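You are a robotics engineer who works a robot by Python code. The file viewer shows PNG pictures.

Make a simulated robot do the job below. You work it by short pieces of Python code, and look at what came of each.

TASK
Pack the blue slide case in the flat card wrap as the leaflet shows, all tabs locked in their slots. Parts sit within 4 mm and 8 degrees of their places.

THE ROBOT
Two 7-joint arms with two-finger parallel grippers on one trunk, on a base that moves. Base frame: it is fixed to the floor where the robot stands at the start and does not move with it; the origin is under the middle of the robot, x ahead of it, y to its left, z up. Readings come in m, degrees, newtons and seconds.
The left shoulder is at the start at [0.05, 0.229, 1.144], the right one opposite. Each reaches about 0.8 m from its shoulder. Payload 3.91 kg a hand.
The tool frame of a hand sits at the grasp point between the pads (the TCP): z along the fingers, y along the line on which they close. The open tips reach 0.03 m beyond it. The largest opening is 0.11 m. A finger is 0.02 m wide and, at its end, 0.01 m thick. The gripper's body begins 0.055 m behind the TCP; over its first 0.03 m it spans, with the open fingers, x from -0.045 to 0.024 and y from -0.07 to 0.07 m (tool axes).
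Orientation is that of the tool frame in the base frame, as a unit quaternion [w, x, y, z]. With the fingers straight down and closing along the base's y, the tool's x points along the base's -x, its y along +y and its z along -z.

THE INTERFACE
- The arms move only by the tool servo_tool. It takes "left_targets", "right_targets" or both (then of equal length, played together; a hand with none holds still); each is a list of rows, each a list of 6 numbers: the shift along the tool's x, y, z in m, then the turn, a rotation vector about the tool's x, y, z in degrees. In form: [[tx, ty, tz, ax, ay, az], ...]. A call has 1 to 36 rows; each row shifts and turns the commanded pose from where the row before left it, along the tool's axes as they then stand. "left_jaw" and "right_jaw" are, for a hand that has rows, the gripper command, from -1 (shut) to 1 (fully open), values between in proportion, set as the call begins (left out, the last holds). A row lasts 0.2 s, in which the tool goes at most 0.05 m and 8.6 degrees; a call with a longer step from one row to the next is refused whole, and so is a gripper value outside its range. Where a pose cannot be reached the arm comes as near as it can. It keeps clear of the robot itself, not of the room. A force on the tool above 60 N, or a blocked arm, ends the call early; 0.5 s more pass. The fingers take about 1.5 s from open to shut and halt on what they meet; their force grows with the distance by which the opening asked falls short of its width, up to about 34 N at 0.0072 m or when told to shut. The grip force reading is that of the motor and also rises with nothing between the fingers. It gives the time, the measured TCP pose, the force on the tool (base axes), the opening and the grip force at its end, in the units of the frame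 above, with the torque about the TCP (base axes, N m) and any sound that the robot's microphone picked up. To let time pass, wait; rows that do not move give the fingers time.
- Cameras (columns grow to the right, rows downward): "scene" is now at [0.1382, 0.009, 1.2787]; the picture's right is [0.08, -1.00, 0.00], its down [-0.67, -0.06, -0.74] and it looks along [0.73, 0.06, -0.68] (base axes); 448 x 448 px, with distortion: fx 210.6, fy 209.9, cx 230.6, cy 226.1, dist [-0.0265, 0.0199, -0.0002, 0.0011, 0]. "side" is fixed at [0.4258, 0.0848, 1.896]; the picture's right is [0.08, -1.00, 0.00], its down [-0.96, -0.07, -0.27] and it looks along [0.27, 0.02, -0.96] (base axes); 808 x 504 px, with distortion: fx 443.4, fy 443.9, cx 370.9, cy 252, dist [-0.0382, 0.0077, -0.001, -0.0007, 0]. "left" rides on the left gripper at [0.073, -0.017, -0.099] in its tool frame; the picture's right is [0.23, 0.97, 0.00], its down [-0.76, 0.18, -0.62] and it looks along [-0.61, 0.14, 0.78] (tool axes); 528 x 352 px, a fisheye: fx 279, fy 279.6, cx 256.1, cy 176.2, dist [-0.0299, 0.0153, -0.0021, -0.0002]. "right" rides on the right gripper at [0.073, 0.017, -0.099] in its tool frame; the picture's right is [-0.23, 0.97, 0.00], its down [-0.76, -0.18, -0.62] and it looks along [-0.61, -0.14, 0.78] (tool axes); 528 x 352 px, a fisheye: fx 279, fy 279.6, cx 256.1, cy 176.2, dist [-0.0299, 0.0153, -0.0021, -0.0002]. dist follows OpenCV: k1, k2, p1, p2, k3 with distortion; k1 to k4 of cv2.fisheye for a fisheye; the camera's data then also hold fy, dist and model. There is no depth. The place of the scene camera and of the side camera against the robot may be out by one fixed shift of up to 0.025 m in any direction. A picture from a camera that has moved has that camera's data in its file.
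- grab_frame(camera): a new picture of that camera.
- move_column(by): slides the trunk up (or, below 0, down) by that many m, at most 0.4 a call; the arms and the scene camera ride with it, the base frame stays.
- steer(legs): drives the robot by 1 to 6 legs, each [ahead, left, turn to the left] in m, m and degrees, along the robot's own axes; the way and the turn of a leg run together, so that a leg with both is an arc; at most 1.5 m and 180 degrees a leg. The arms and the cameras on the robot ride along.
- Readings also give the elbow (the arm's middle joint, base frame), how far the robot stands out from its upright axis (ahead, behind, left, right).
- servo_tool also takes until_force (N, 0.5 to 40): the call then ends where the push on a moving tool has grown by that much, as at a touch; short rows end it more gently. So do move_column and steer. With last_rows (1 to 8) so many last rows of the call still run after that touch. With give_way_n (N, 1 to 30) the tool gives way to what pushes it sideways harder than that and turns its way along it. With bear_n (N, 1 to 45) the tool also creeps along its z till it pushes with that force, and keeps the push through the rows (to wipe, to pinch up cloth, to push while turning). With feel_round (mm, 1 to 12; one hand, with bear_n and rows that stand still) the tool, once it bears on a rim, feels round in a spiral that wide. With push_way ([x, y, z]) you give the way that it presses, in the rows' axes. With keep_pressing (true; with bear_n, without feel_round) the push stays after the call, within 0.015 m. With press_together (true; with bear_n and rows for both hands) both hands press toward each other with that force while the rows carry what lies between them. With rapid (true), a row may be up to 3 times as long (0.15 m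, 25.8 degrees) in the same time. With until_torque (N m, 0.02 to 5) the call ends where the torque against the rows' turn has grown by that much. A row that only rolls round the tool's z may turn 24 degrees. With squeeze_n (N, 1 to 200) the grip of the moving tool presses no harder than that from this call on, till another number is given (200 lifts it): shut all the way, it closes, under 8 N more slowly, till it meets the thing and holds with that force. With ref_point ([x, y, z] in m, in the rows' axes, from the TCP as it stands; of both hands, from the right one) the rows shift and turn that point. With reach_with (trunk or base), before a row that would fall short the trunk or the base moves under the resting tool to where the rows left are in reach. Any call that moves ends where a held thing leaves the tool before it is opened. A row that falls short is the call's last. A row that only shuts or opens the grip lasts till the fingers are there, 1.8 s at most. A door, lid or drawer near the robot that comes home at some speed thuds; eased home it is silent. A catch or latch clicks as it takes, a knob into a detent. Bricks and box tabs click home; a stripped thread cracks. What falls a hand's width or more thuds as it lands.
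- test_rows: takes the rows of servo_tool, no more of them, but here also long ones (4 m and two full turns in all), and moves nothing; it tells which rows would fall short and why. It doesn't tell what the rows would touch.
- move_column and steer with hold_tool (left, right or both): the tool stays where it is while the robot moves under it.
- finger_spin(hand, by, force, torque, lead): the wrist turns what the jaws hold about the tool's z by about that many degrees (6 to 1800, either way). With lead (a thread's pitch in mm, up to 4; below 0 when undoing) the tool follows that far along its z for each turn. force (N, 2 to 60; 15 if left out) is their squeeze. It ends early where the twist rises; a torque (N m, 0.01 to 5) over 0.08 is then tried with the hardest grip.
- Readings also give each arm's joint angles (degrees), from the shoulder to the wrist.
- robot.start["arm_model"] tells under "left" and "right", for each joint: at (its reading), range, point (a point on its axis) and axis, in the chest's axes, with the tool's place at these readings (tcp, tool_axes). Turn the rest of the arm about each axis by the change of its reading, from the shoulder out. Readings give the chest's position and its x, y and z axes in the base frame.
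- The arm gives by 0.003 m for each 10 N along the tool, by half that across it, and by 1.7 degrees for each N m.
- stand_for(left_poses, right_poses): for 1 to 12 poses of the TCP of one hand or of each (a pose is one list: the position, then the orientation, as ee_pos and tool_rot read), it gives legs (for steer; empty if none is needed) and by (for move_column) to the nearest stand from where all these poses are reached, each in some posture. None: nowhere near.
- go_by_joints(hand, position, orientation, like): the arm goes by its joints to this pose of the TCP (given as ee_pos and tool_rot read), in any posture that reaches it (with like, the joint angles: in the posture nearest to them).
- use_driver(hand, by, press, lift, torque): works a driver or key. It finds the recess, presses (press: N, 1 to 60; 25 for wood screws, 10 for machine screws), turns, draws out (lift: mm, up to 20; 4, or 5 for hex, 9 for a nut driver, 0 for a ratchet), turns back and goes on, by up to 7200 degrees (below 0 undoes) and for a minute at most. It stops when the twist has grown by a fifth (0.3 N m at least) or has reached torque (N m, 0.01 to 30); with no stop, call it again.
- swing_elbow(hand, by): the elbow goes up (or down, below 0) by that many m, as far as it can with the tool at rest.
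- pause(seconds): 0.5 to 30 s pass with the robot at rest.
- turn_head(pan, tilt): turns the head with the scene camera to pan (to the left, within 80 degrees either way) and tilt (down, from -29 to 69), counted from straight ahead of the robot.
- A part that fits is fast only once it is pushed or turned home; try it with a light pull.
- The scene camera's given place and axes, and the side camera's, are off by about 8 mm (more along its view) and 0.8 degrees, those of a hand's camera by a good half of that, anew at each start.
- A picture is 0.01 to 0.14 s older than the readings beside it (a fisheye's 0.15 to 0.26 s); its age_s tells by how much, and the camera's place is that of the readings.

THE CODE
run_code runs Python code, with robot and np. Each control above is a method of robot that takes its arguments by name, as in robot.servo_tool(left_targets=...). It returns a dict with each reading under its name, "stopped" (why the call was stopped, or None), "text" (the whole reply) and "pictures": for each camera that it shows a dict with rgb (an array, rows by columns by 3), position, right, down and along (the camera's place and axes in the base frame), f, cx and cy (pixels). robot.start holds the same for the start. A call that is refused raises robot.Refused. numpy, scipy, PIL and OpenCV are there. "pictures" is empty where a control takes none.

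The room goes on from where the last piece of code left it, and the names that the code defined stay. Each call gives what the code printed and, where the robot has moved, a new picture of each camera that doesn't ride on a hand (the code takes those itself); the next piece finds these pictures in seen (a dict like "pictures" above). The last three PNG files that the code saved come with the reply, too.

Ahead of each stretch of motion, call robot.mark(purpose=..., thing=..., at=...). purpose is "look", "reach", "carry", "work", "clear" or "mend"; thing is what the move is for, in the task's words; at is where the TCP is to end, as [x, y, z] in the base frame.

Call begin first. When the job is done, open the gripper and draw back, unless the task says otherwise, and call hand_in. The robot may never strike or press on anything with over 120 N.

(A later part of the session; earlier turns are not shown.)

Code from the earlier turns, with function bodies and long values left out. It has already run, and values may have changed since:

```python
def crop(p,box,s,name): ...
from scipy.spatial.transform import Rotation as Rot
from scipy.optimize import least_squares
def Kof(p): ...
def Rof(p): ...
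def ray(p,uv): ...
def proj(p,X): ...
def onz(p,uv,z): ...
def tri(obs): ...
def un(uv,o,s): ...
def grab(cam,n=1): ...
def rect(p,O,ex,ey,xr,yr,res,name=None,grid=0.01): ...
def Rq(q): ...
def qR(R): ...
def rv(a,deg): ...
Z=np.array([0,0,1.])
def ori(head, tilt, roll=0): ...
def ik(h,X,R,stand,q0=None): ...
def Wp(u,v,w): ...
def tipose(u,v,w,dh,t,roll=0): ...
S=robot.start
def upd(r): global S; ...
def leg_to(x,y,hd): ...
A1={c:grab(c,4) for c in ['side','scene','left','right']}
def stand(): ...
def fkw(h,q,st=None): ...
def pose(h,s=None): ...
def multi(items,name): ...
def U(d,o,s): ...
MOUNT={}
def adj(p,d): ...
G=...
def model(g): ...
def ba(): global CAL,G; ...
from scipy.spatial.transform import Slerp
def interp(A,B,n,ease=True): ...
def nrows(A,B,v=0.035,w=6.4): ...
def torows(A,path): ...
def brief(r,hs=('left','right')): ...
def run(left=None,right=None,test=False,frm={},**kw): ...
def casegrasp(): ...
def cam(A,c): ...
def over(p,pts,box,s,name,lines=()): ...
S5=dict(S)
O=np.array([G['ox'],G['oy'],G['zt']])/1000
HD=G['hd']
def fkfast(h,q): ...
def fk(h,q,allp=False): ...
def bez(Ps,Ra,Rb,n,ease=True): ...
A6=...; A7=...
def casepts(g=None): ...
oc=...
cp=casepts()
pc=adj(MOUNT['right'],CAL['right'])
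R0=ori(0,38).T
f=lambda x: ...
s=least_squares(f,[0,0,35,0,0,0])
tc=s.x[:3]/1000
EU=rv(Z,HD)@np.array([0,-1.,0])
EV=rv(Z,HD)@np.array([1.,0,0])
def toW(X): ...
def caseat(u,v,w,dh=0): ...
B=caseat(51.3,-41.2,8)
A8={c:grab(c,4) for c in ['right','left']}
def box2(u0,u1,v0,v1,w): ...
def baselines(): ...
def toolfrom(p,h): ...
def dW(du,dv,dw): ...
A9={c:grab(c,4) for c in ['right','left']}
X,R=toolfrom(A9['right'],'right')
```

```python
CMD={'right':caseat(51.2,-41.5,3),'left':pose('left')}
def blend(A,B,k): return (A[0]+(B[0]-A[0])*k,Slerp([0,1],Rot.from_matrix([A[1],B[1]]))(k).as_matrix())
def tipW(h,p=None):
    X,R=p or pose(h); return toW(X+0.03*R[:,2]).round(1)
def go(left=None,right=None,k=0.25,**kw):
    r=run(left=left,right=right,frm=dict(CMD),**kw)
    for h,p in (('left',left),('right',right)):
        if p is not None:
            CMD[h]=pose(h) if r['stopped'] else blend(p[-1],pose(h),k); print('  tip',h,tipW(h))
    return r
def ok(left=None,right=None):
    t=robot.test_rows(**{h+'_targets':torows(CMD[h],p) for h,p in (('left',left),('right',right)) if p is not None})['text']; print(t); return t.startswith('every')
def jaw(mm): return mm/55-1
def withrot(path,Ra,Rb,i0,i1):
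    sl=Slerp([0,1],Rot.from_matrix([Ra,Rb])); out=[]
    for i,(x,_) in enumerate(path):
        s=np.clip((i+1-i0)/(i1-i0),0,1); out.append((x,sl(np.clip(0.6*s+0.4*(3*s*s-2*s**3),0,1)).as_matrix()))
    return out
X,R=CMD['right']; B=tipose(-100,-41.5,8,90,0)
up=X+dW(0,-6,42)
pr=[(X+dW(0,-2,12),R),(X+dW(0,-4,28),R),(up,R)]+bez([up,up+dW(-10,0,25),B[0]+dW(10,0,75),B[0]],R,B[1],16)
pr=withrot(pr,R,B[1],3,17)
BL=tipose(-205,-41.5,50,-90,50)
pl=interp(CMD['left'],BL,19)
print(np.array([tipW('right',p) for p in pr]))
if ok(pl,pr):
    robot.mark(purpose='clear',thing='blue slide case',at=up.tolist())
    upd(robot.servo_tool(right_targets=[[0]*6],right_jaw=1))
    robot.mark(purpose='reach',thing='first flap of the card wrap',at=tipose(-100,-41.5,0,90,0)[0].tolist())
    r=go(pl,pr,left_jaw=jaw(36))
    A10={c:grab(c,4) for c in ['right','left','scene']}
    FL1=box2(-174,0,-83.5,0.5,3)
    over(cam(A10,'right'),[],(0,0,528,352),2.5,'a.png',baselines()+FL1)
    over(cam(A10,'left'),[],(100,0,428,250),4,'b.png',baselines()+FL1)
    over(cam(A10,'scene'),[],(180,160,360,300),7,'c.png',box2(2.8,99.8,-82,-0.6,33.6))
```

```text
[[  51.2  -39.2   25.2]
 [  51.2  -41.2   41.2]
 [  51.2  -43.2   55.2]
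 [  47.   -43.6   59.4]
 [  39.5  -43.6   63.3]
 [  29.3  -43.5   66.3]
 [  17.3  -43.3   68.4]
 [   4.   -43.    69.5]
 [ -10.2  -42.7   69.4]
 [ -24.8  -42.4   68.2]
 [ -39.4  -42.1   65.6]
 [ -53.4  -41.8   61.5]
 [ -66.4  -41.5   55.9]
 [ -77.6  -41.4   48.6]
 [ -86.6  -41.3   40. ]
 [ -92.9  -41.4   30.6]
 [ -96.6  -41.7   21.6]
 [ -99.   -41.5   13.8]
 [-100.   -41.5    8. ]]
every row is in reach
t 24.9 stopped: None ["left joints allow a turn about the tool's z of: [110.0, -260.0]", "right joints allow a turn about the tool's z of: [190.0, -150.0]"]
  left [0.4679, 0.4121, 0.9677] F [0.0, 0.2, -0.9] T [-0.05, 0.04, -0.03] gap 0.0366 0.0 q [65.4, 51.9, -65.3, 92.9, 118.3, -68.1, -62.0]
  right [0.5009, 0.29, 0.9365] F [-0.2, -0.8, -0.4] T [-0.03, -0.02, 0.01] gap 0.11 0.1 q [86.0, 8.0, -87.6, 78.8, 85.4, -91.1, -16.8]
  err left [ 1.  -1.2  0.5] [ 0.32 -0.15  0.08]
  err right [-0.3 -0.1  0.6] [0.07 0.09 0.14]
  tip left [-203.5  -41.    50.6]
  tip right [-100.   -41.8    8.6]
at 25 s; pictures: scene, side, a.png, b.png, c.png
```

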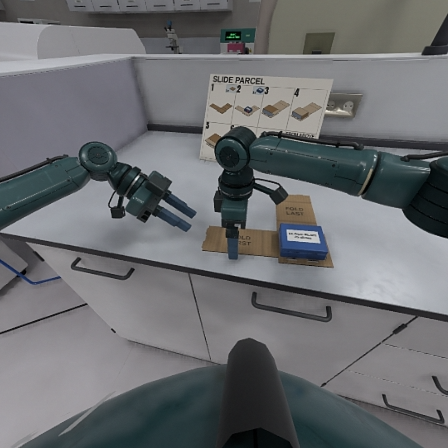

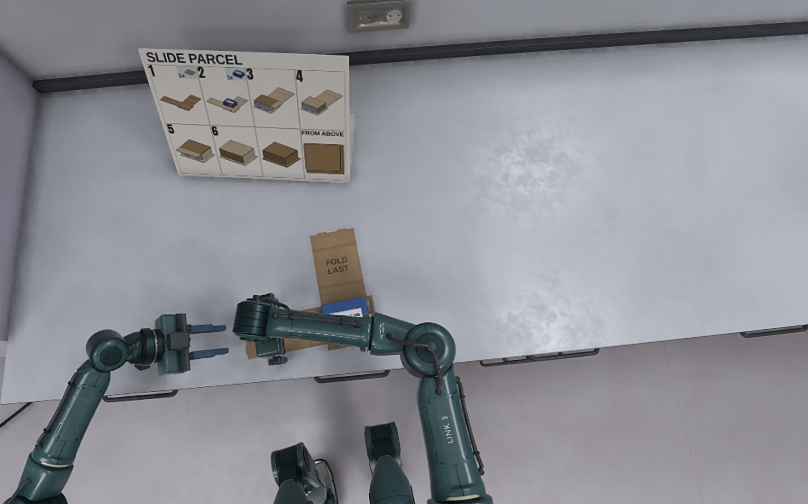

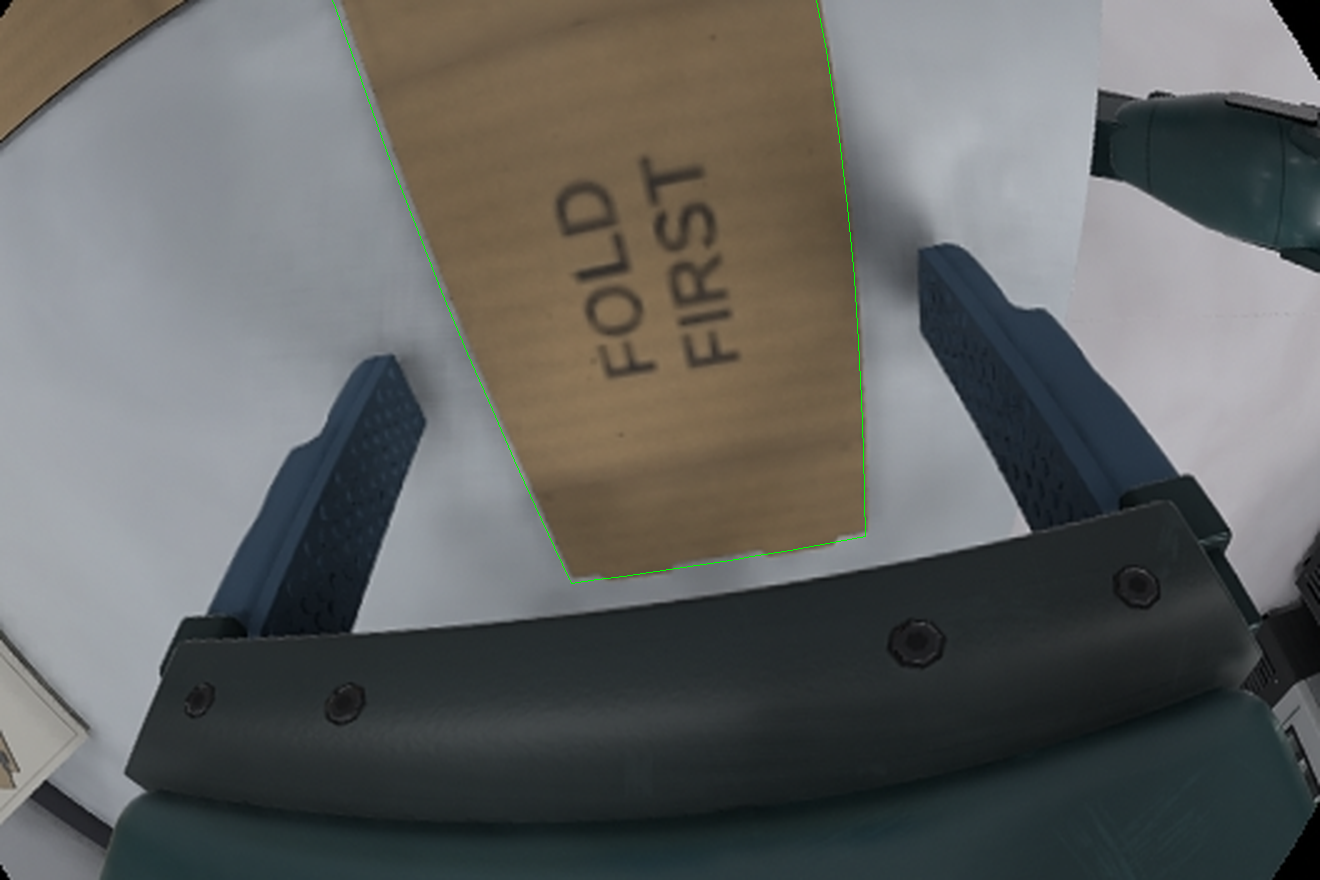

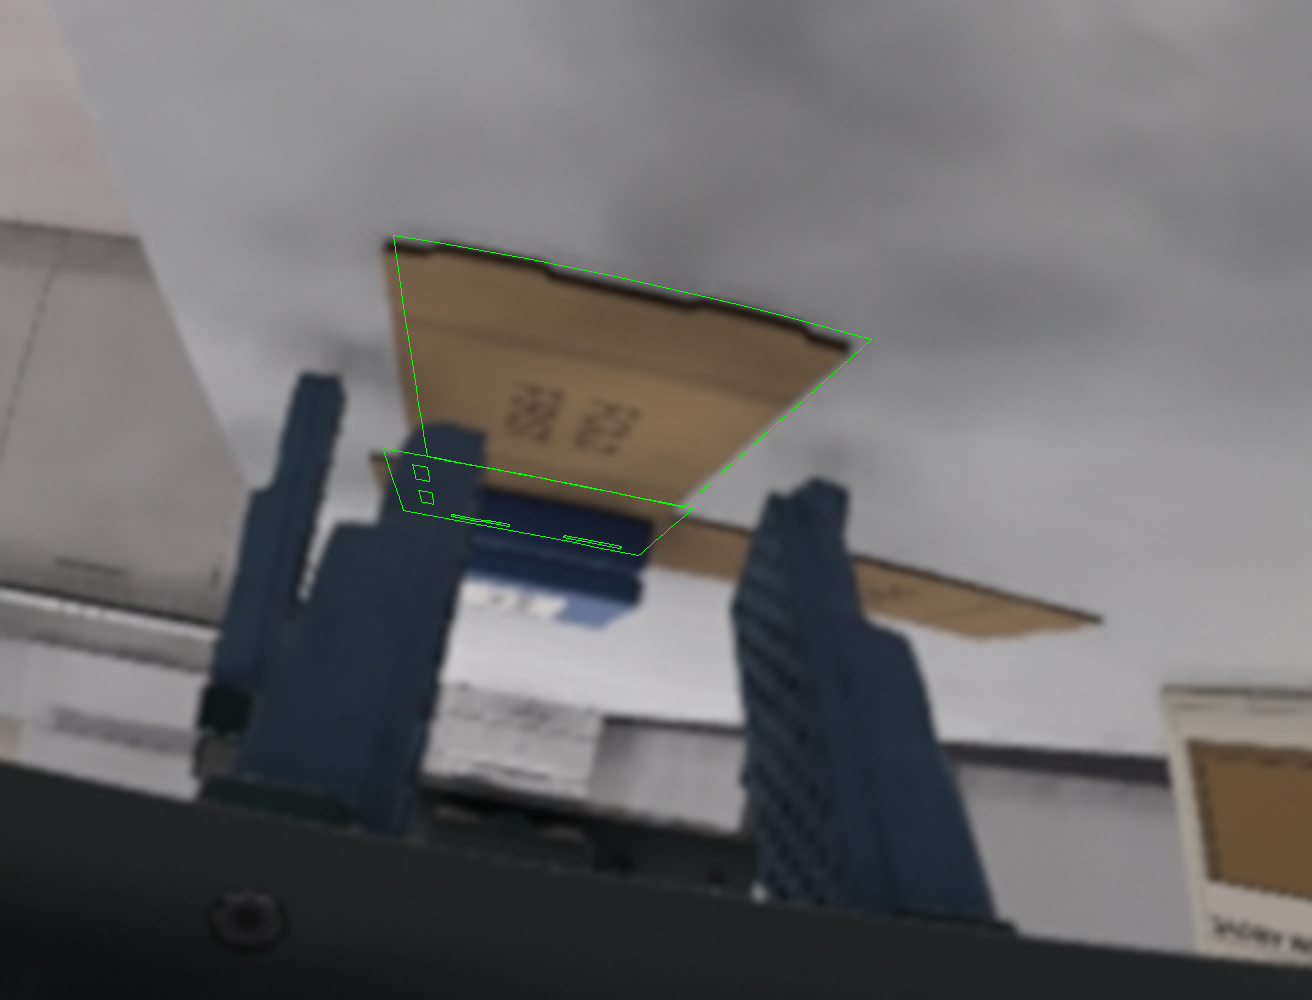

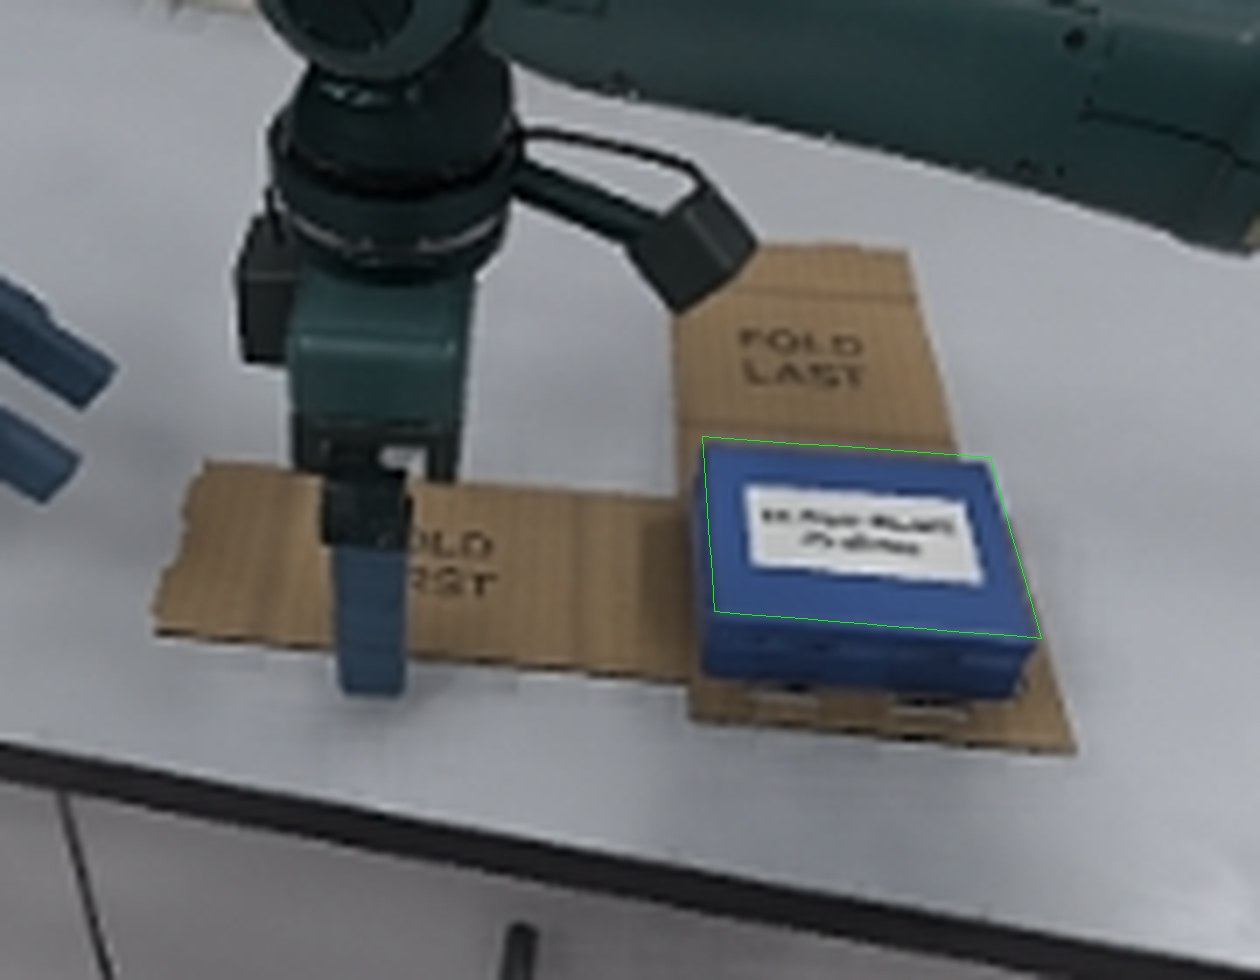

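```python
X,R=CMD['right']
r=go(right=[(X+dW(0,0,-d),R) for d in (4,6,7.5,8.5,9.5,10.5,11.5)],until_force=2.5)
print(tipW('right',toolfrom(grab('right'),'right')))
if r['stopped']:
    r=upd(robot.servo_tool(right_targets=[[0]*6],right_jaw=-1,squeeze_n=9)); brief(r,['right']); print(tipW('right'))
A11={c:grab(c,3) for c in ['right','left']}
print(tipW('right',toolfrom(A11['right'],'right')))
over(cam(A11,'right'),[],(0,0,528,352),2.5,'a.png')
over(cam(A11,'left'),[],(100,0,428,250),4,'b.png')
```

```text
t 26.3 stopped: stopped in row 5 (right hand): the force on the tool changed by as much as was asked; the commanded pose now lies on the row's line, as far along as the tool got ["right joints allow a turn about the tool's z of: [190.0, -150.0]", "stopped in row 5 (right hand): the force on the tool changed by as much as was asked; the commanded pose now lies on the row's line, as far along as the tool got"]
  right [0.5029, 0.2893, 0.9304] F [0.6, -0.5, -0.6] T [0.01, 0.07, 0.0] gap 0.11 0.1 q [85.3, 8.0, -87.8, 78.6, 84.9, -90.7, -16.9]
  err right [ 1.8 -0.7  5.8] [0.05 0.07 0.1 ]
  tip right [-98.8 -40.    2.5]
[-98.2 -41.9   1.9]
t 28.5 stopped: None ["right joints allow a turn about the tool's z of: [190.0, -150.0]"]
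  right [0.5029, 0.2893, 0.9304] F [0.7, 0.8, -0.2] T [0.02, -0.03, 0.0] gap 0.0829 9.2 q [85.3, 8.0, -87.8, 78.7, 84.9, -90.7, -16.9]
[-98.8 -40.    2.5]
[-98.2 -41.9   1.9]
at 29 s; pictures: scene, side, a.png, b.png
```

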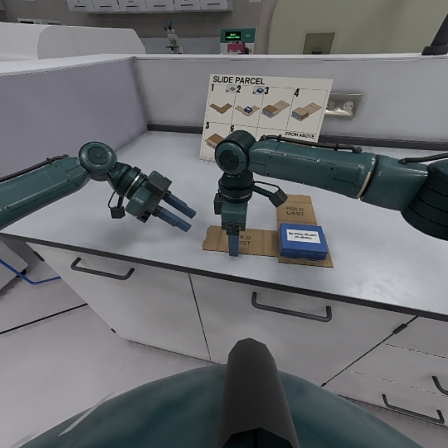

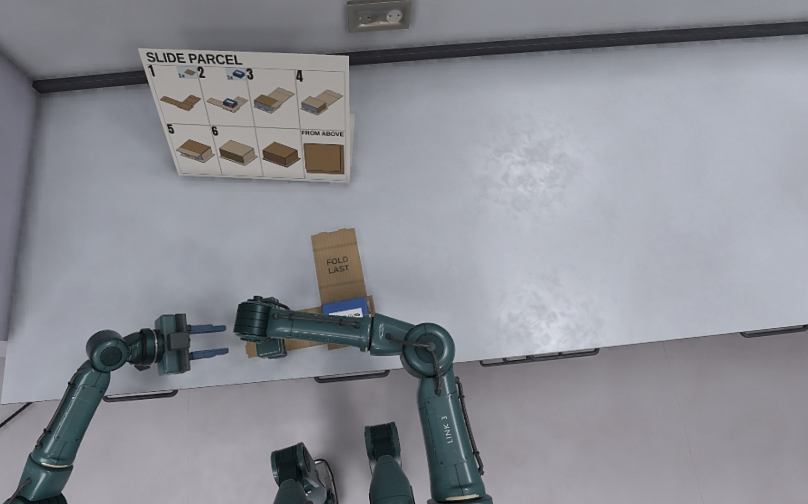

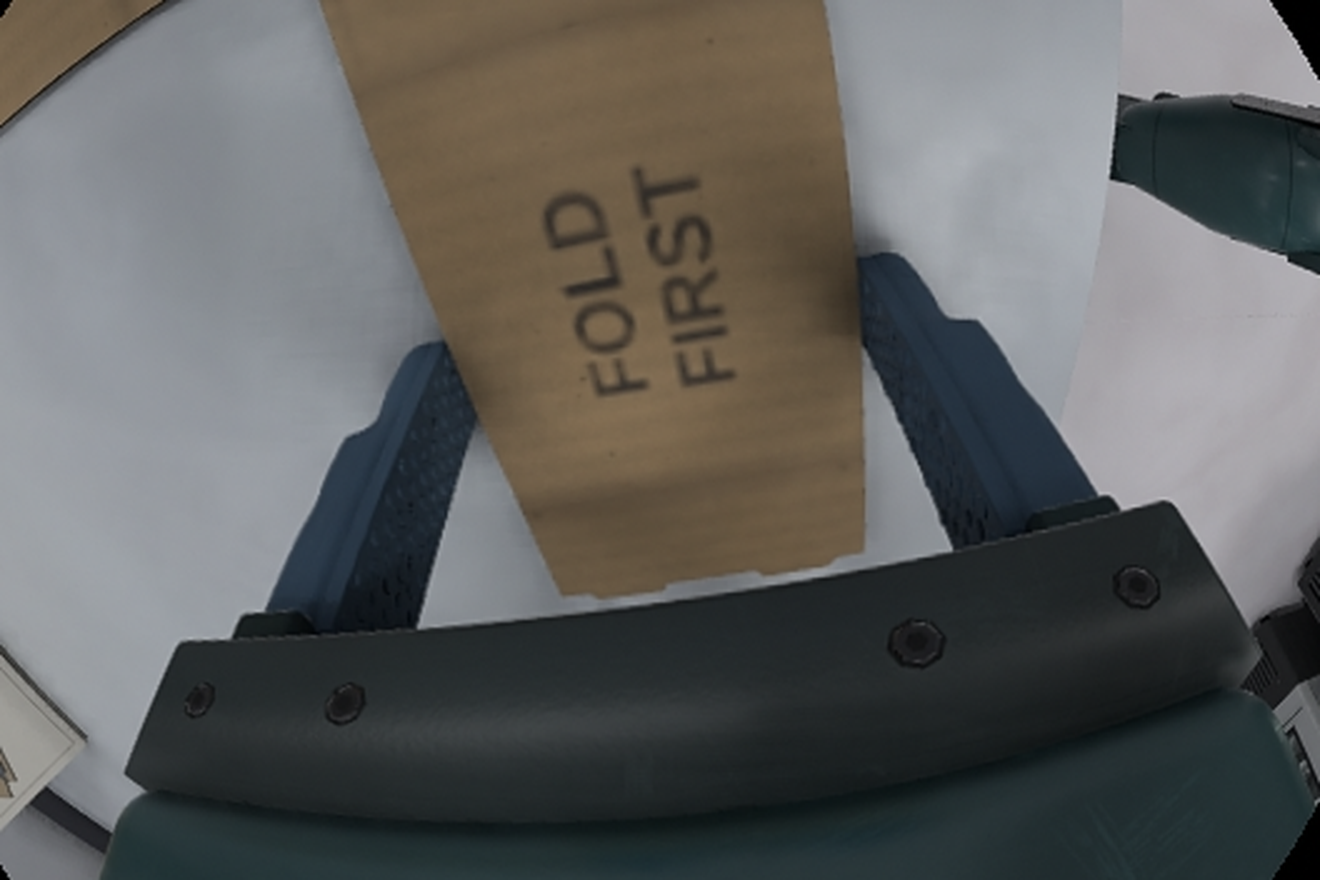

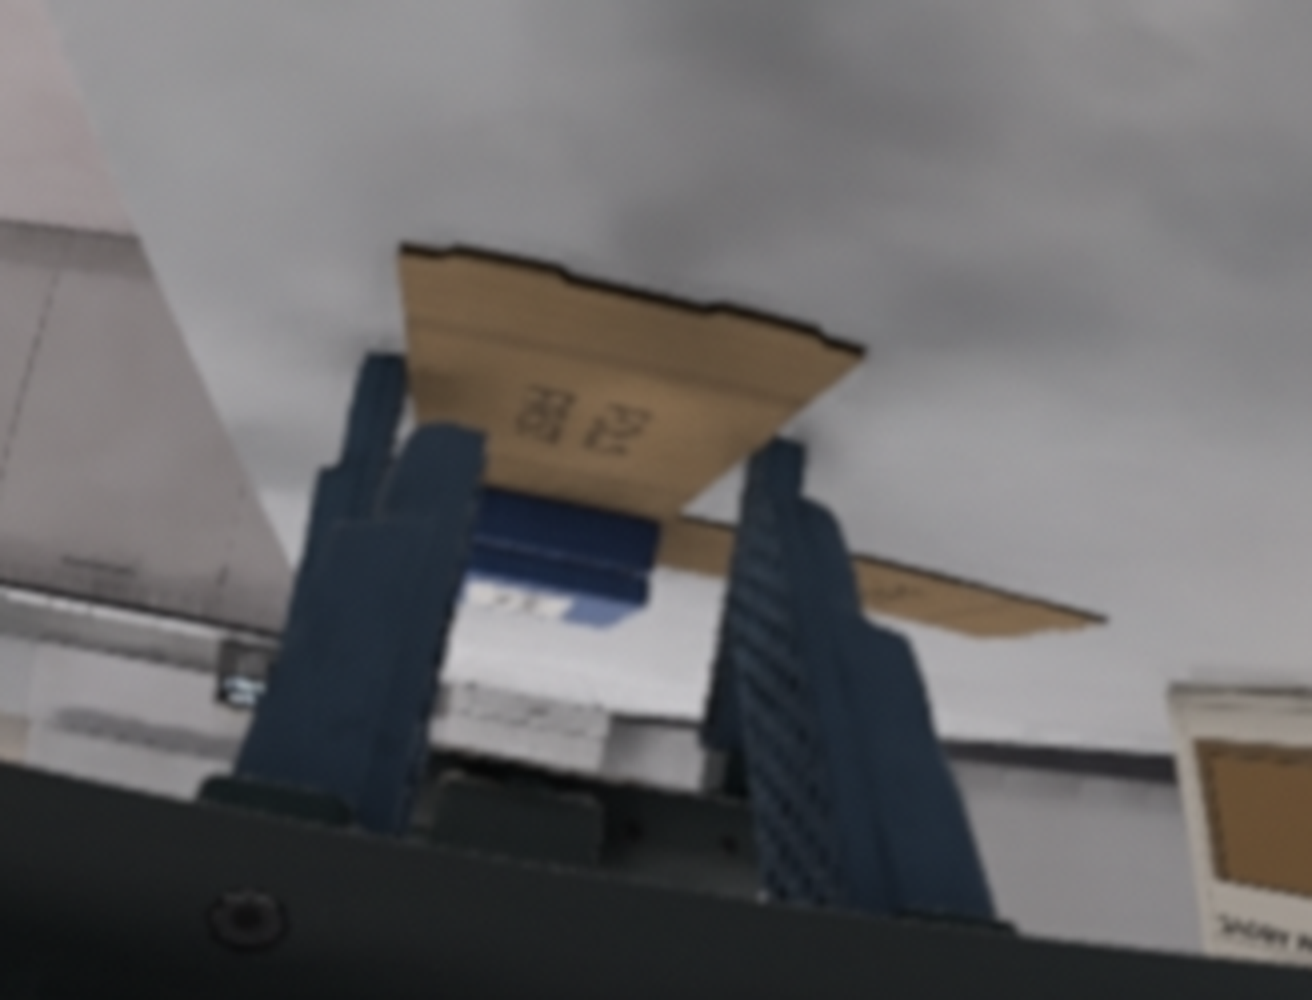

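```python
CMD['right']=tipose(-99,-41.3,1.5,90,0)
def about(A,pt,ax,deg): Rr=rv(ax,deg); return pt+Rr@(A[0]-pt),Rr@A[1]
def eas(n): s=np.arange(1,n+1)/n; return np.clip(0.4*s+0.6*(3*s**2-2*s**3),0,1)
def push1(a1,a2,t,gap=0,s0=80,v=-40.5,H=(0,2.5),L1=36.5):
    e=lambda a:np.array([-np.cos(np.radians(a)),np.sin(np.radians(a))]); ph=a1+a2; n=np.array([np.sin(np.radians(ph)),np.cos(np.radians(ph))])
    c=9.6*np.array([np.cos(np.radians(t)),np.sin(np.radians(t))]); sg=1 if n@c>0 else -1
    p=np.array(H)+L1*e(a1)+(s0+sg*9.6)*e(ph)-(1.5+gap)*n-sg*c
    return tipose(p[0],v,p[1],-90,t)
n=12
pr=[about(CMD['right'],Wp(0,0,3),EV,55*s) for s in eas(n)]
BL=push1(55,0,52,gap=5)
pl=[CMD['left']]*6+bez([CMD['left'][0],CMD['left'][0]+dW(70,0,0),BL[0]],CMD['left'][1],BL[1],6)
for a,b,s in zip(pr,pl,eas(n)):
    tl=tipW('left',b); th=np.radians(55*s); print(round(55*s),tipW('right',a),tl,round(-(tl[0]*np.sin(th)+tl[2]*np.cos(th))))
if ok(pl,pr):
    robot.mark(purpose='work',thing='first flap of the card wrap',at=pr[-1][0].tolist())
    r=go(pl,pr)
    A12={c:grab(c,3) for c in ['right','left','scene']}
    over(cam(A12,'right'),[],(0,0,528,352),2.5,'a.png')
    over(cam(A12,'left'),[],(0,0,528,352),2.5,'b.png',baselines())
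    over(cam(A12,'scene'),[],(180,160,360,300),7,'c.png',baselines())
```

```text
2 [-99.  -41.3   5.8] [-204.6  -41.4   50.1] -41
6 [-98.6 -41.3  12. ] [-204.6  -41.4   50.1] -28
11 [-97.6 -41.3  19.8] [-204.6  -41.4   50.1] -11
16 [-95.6 -41.3  28.7] [-204.6  -41.4   50.1] 8
22 [-92.6 -41.3  38. ] [-204.6  -41.4   50.1] 29
28 [-88.5 -41.3  47.4] [-204.6  -41.4   50.1] 50
33 [-83.5 -41.3  56.3] [-190.   -41.4   50.7] 62
39 [-77.8 -41.3  64.3] [-166.8  -41.3   53.8] 63
44 [-71.8 -41.3  71.1] [-140.   -41.1   61.1] 54
49 [-66.2 -41.3  76.6] [-114.7  -40.9   72.6] 39
53 [-61.4 -41.3  80.6] [-95.  -40.7  85.3] 23
55 [-58.  -41.3  83.2] [-83.6 -40.5  94.5] 14
every row is in reach
t 31.3 stopped: None ["left joints allow a turn about the tool's z of: [130.0, -250.0]", "right joints allow a turn about the tool's z of: [250.0, -130.0]"]
  left [0.5028, 0.2979, 1.0111] F [-0.7, 0.3, 0.2] T [-0.03, 0.01, 0.0] gap 0.0366 0.0 q [72.6, 38.0, -68.7, 95.3, 111.3, -61.4, -44.6]
  right [0.5196, 0.2256, 0.9994] F [-0.1, -0.2, -0.7] T [-0.05, -0.07, -0.03] gap 0.0829 8.6 q [63.9, 41.0, -61.3, 100.5, 105.7, -58.9, -40.8]
  err left [2.6 0.6 0.2] [-0.01  0.18  0.03]
  err right [ 0.3 -0.4  1. ] [ 0.28  0.03 -0.06]
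  tip left [-83.6 -37.9  94.6]
  tip right [-57.5 -40.9  84.3]
at 31 s; pictures: scene, side, a.png, b.png, c.png
```

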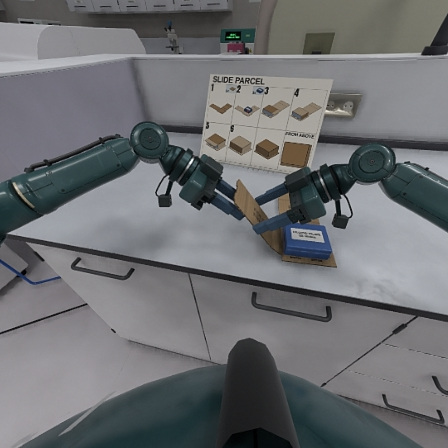

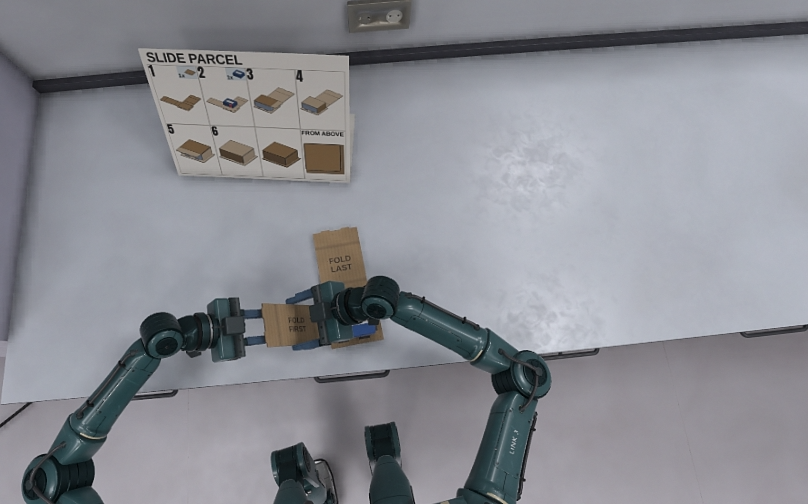

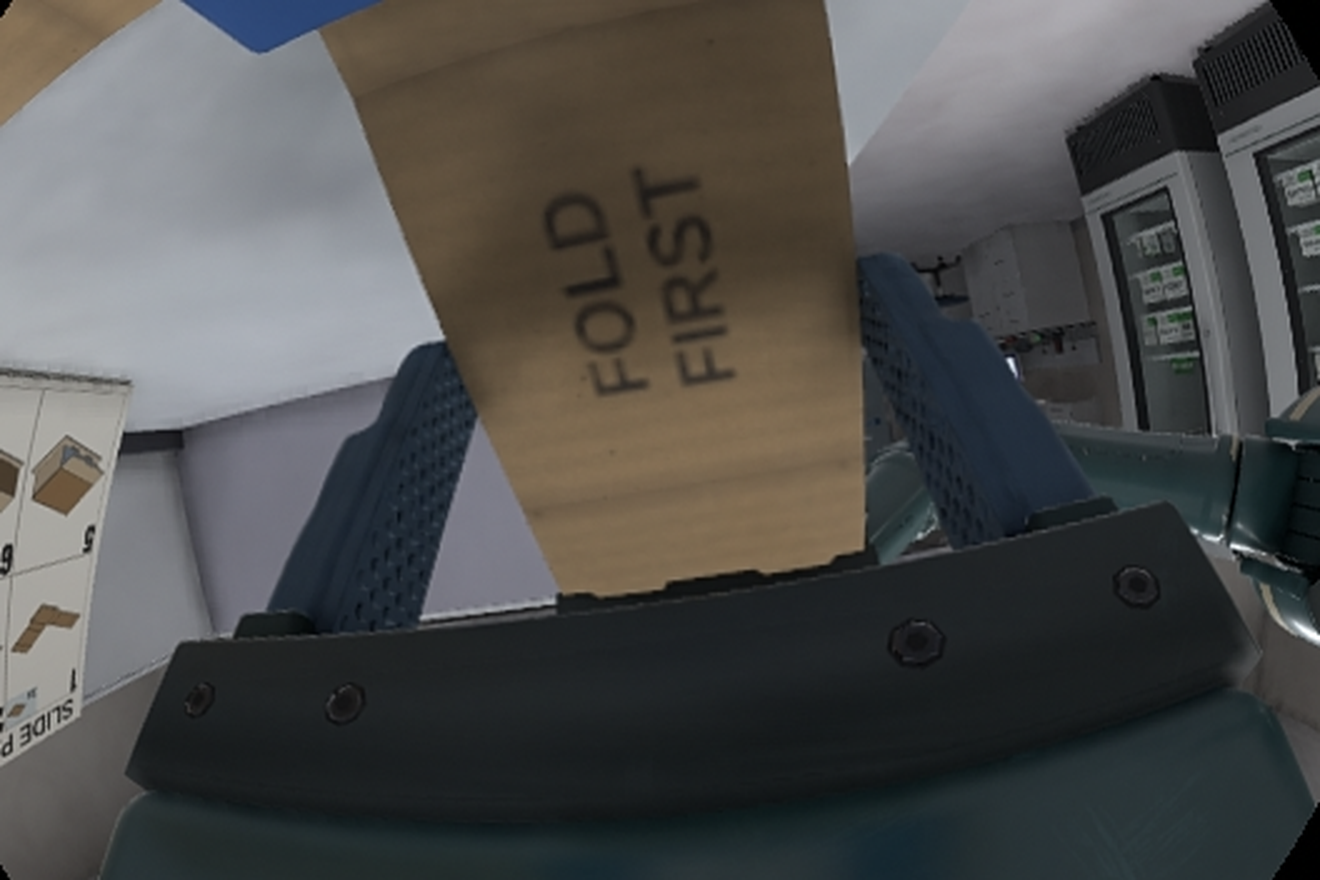

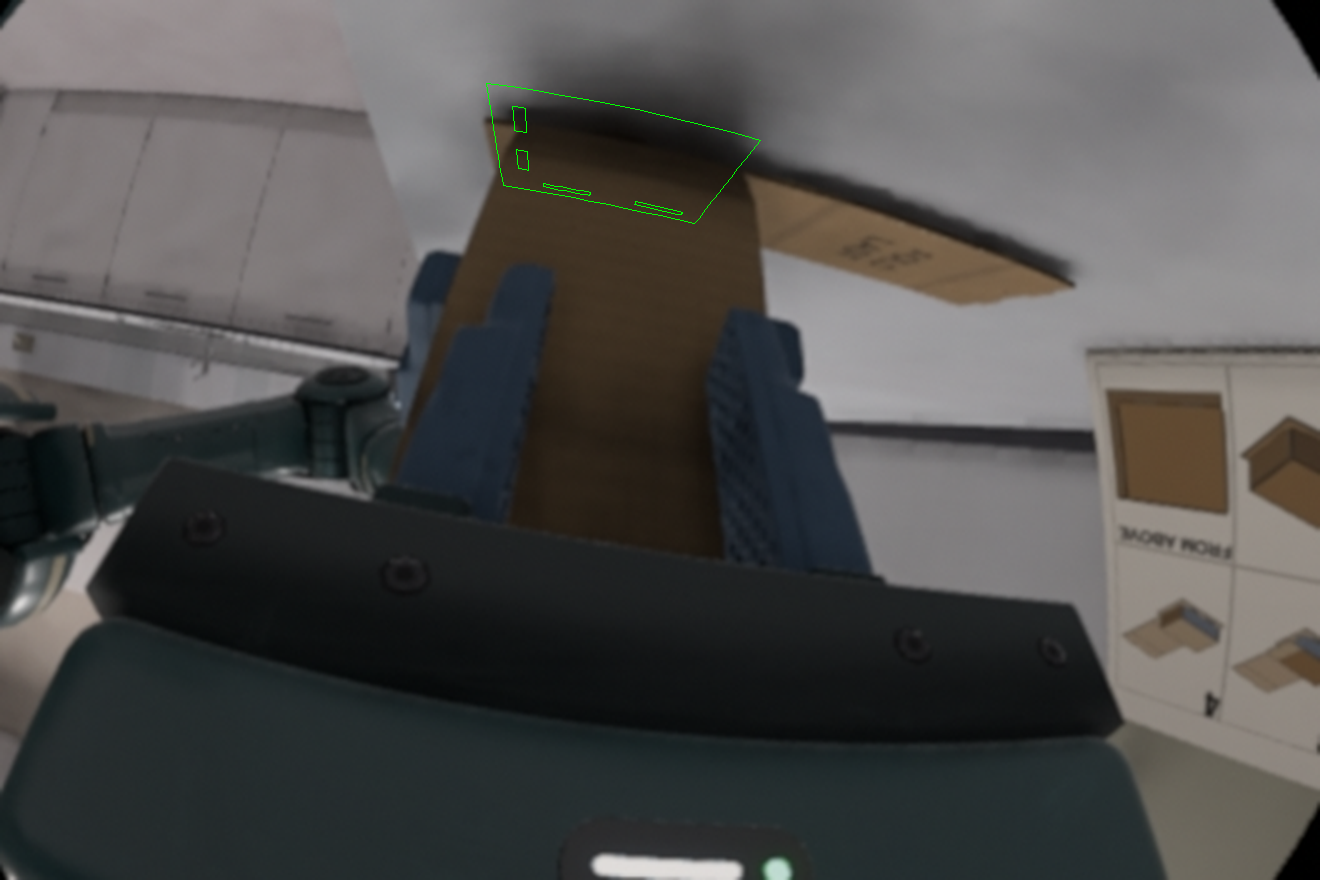

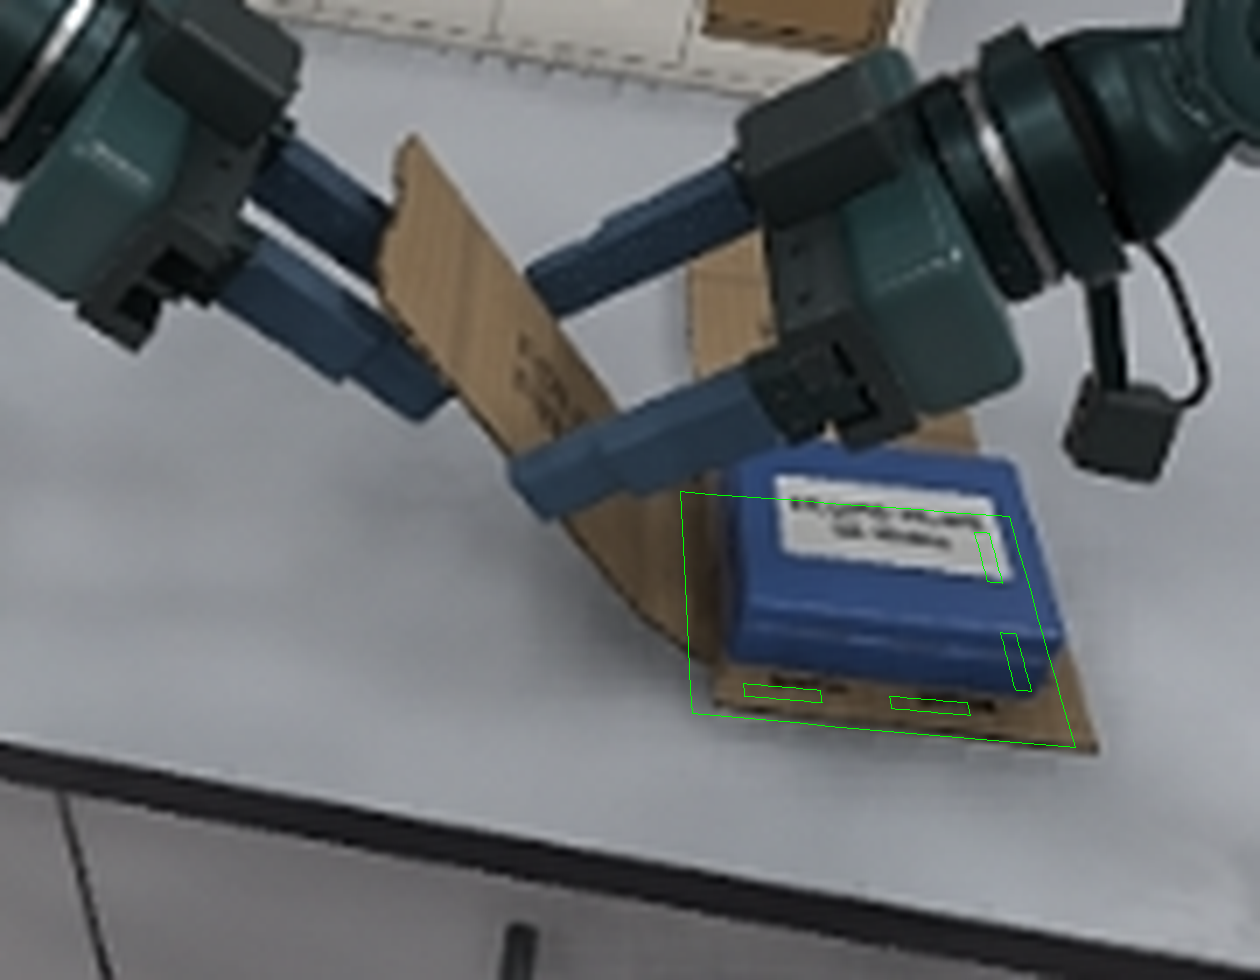

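```python
X,R=CMD['right']; B=tipose(127,-40.5,28,90,51)
pr=bez([X,X+dW(90,0,15),B[0]+dW(0,0,45),B[0]],R,B[1],8)
print(np.array([tipW('right',p) for p in pr]))
X,R=pose('right'); cpos=X+R@MOUNT['right']['position']
over(cam(A12,'scene'),[cpos,cpos-[0,0,.02],cpos-[0,0,.03]],(300,180,370,250),8,'c.png')
if ok(right=pr):
    robot.mark(purpose='reach',thing='rim of the card wrap, to hold it down',at=tipose(112,-40.5,10.5,90,51)[0].tolist())
    upd(robot.servo_tool(right_targets=[[0]*6],right_jaw=jaw(93)))
    r=go(right=pr)
    A13={c:grab(c,3) for c in ['right','left','scene','side']}
    over(cam(A13,'right'),[],(100,0,428,250),4,'a.png',baselines())
    over(cam(A13,'scene'),[],(200,160,400,300),7,'b.png',baselines())
```

```text
[[-42.2 -41.2  85.6]
 [-17.6 -41.2  87.3]
 [ 13.  -41.1  87. ]
 [ 46.3 -41.   83.1]
 [ 78.8 -40.8  74.7]
 [106.3 -40.6  61.2]
 [123.1 -40.5  43.3]
 [127.  -40.5  28. ]]
every row is in reach
t 34.0 stopped: None ["right joints allow a turn about the tool's z of: [250.0, -110.0]"]
  right [0.5692, 0.0504, 0.9458] F [0.0, -0.5, 0.0] T [-0.03, 0.01, -0.03] gap 0.0928 0.0 q [52.7, 61.4, -54.3, 94.6, 119.4, -69.5, -67.8]
  err right [-0.2  1.2  1. ] [ 0.07  0.01 -0.13]
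  tip right [125.8 -40.3  29. ]
at 34 s; pictures: scene, side, c.png, a.png, b.png
```

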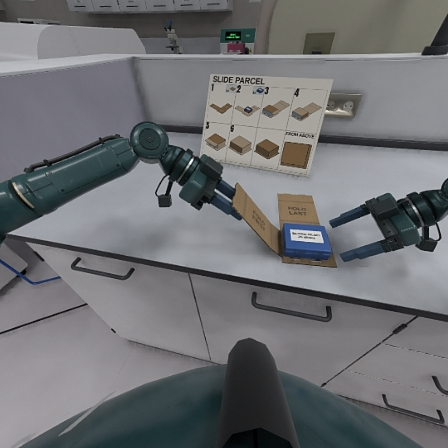

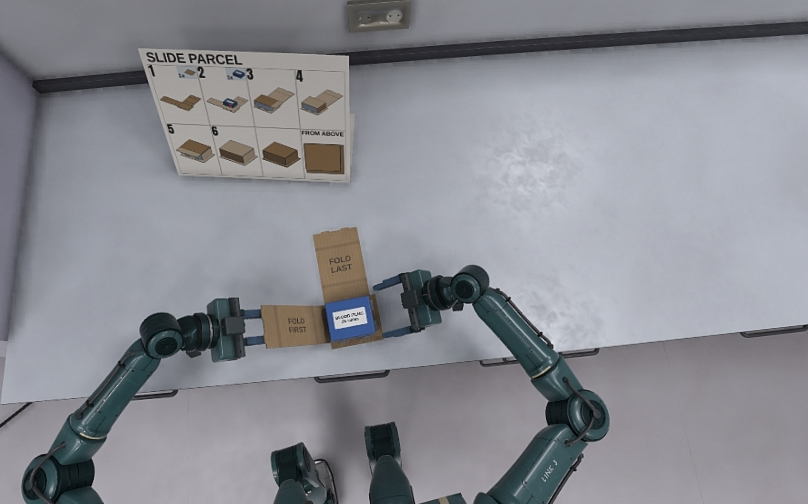

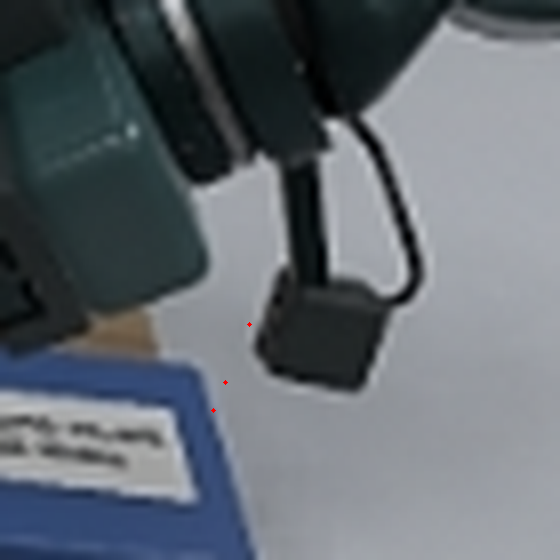

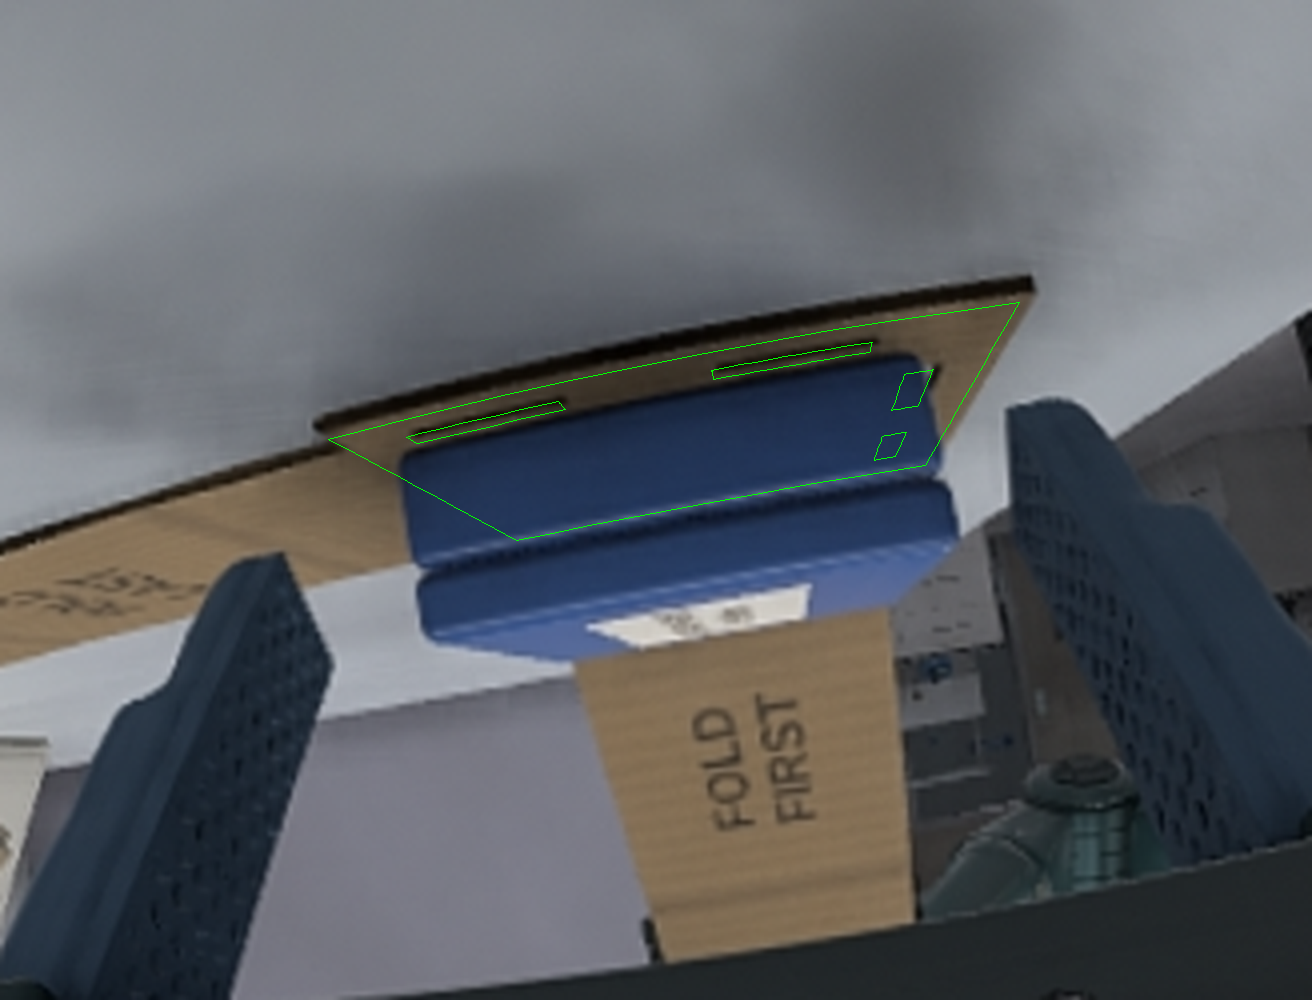

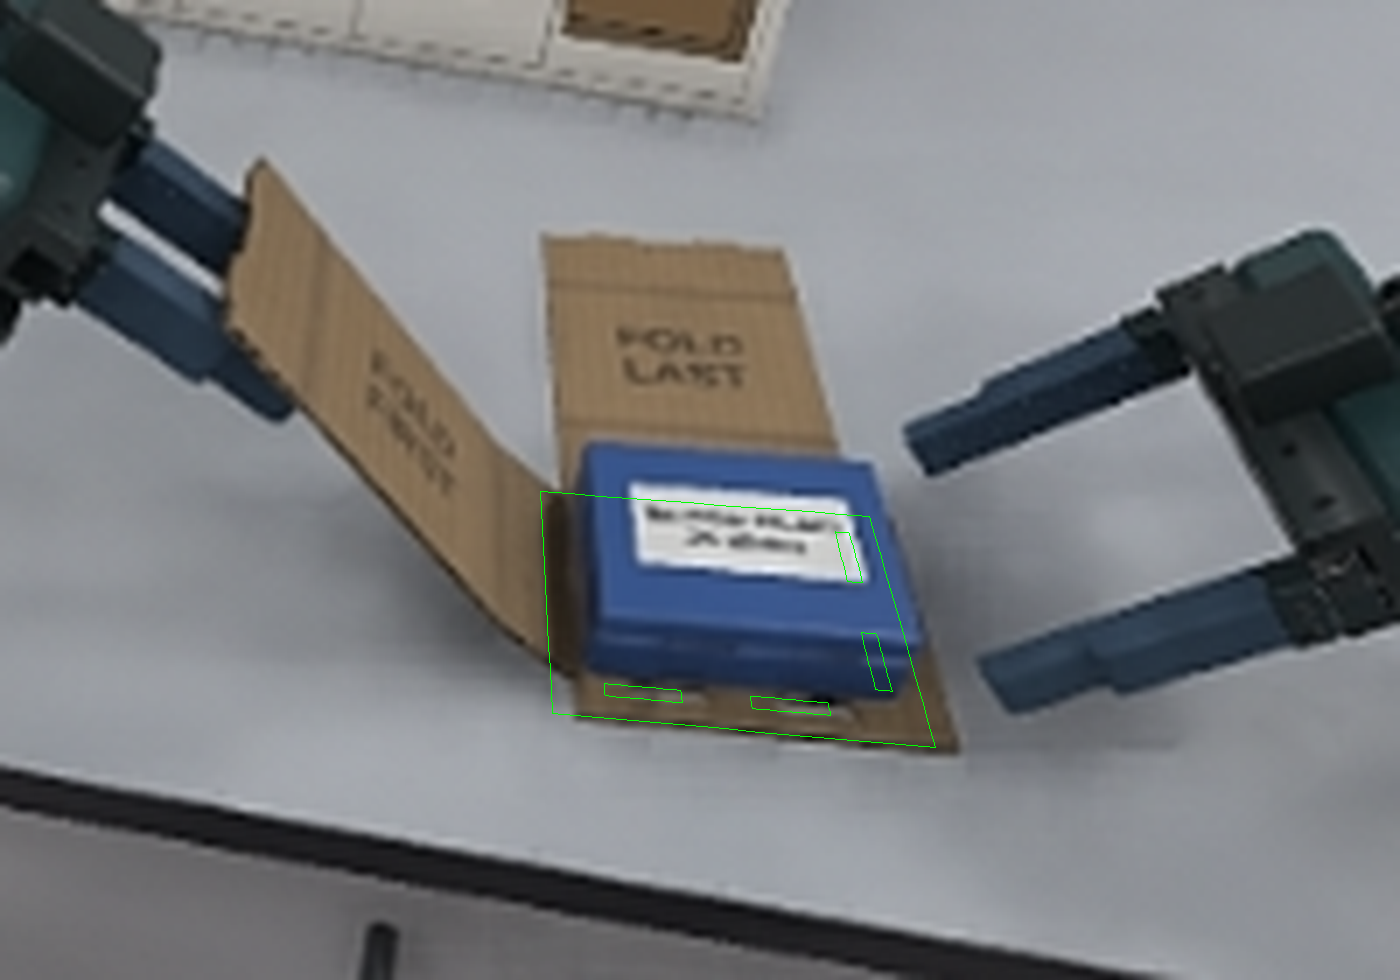

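```python
def camat(h,A,p):  # hand picture p, placed at tool pose A
    R=A[1]@Rof(MOUNT[h]); return adj({**p,'position':A[0]+A[1]@MOUNT[h]['position'],'right':R[:,0],'down':R[:,1],'along':R[:,2]},CAL[h])
def uvw(p,uv,w): return toW(onz(p,uv,O[2]+w/1000)).round(1)
for nm,p in [('pic',cam(A13,'right')),('cmd',camat('right',CMD['right'],A13['right']))]:
    for w in [3,4]: print(nm,[uvw(p,un(q,(100,0),4),w) for q in [(1036,292),(312,429)]])
print([uvw(cam(A13,'scene'),un(q,(200,160),7),3) for q in [(574,717),(961,750),(543,236),(782,249)]])
print([uvw(cam(A10,'scene'),un(q,(180,160),7),3) for q in [(687,716),(1077,750),(907,252)]])
print(A13['scene']['position'],A10['scene']['position'],A7['scene']['position'])
rect(cam(A13,'side'),O+[0,0,.003],EU,EV,(-0.04,0.15),(-0.11,0.18),0.0003,'a.png')
rect(cam(A13,'right'),O+[0,0,.003],EU,EV,(0.05,0.15),(-0.11,0.12),0.0002,'b.png')
rect(cam(A13,'left'),O+[0,0,.003],EU,EV,(-0.04,0.15),(-0.11,0.18),0.0003,'c.png')
```

```text
pic [array([119.4, -99.8,   3. ]), array([122.2,   3.1,   3. ])]
pic [array([122.5, -98.9,   4. ]), array([125.2,   1.9,   4. ])]
cmd [array([121.9, -98.2,   3. ]), array([124.9,   3.2,   3. ])]
cmd [array([124.9, -97.2,   4. ]), array([127.9,   2. ,   4. ])]
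[array([  6.4, -98.7,   3. ]), array([123.3, -98.3,   3. ]), array([  7.4, 169.4,   3. ]), array([111.1, 170.6,   3. ])]
[array([ -1.9, -99.2,   3. ]), array([116. , -99.1,   3. ]), array([104.3, 167.4,   3. ])]
[0.1823 0.1713 1.2779] [0.1824 0.1712 1.2779] [0.1826 0.1709 1.2789]
at 34 s; pictures: a.png, b.png, c.png
```

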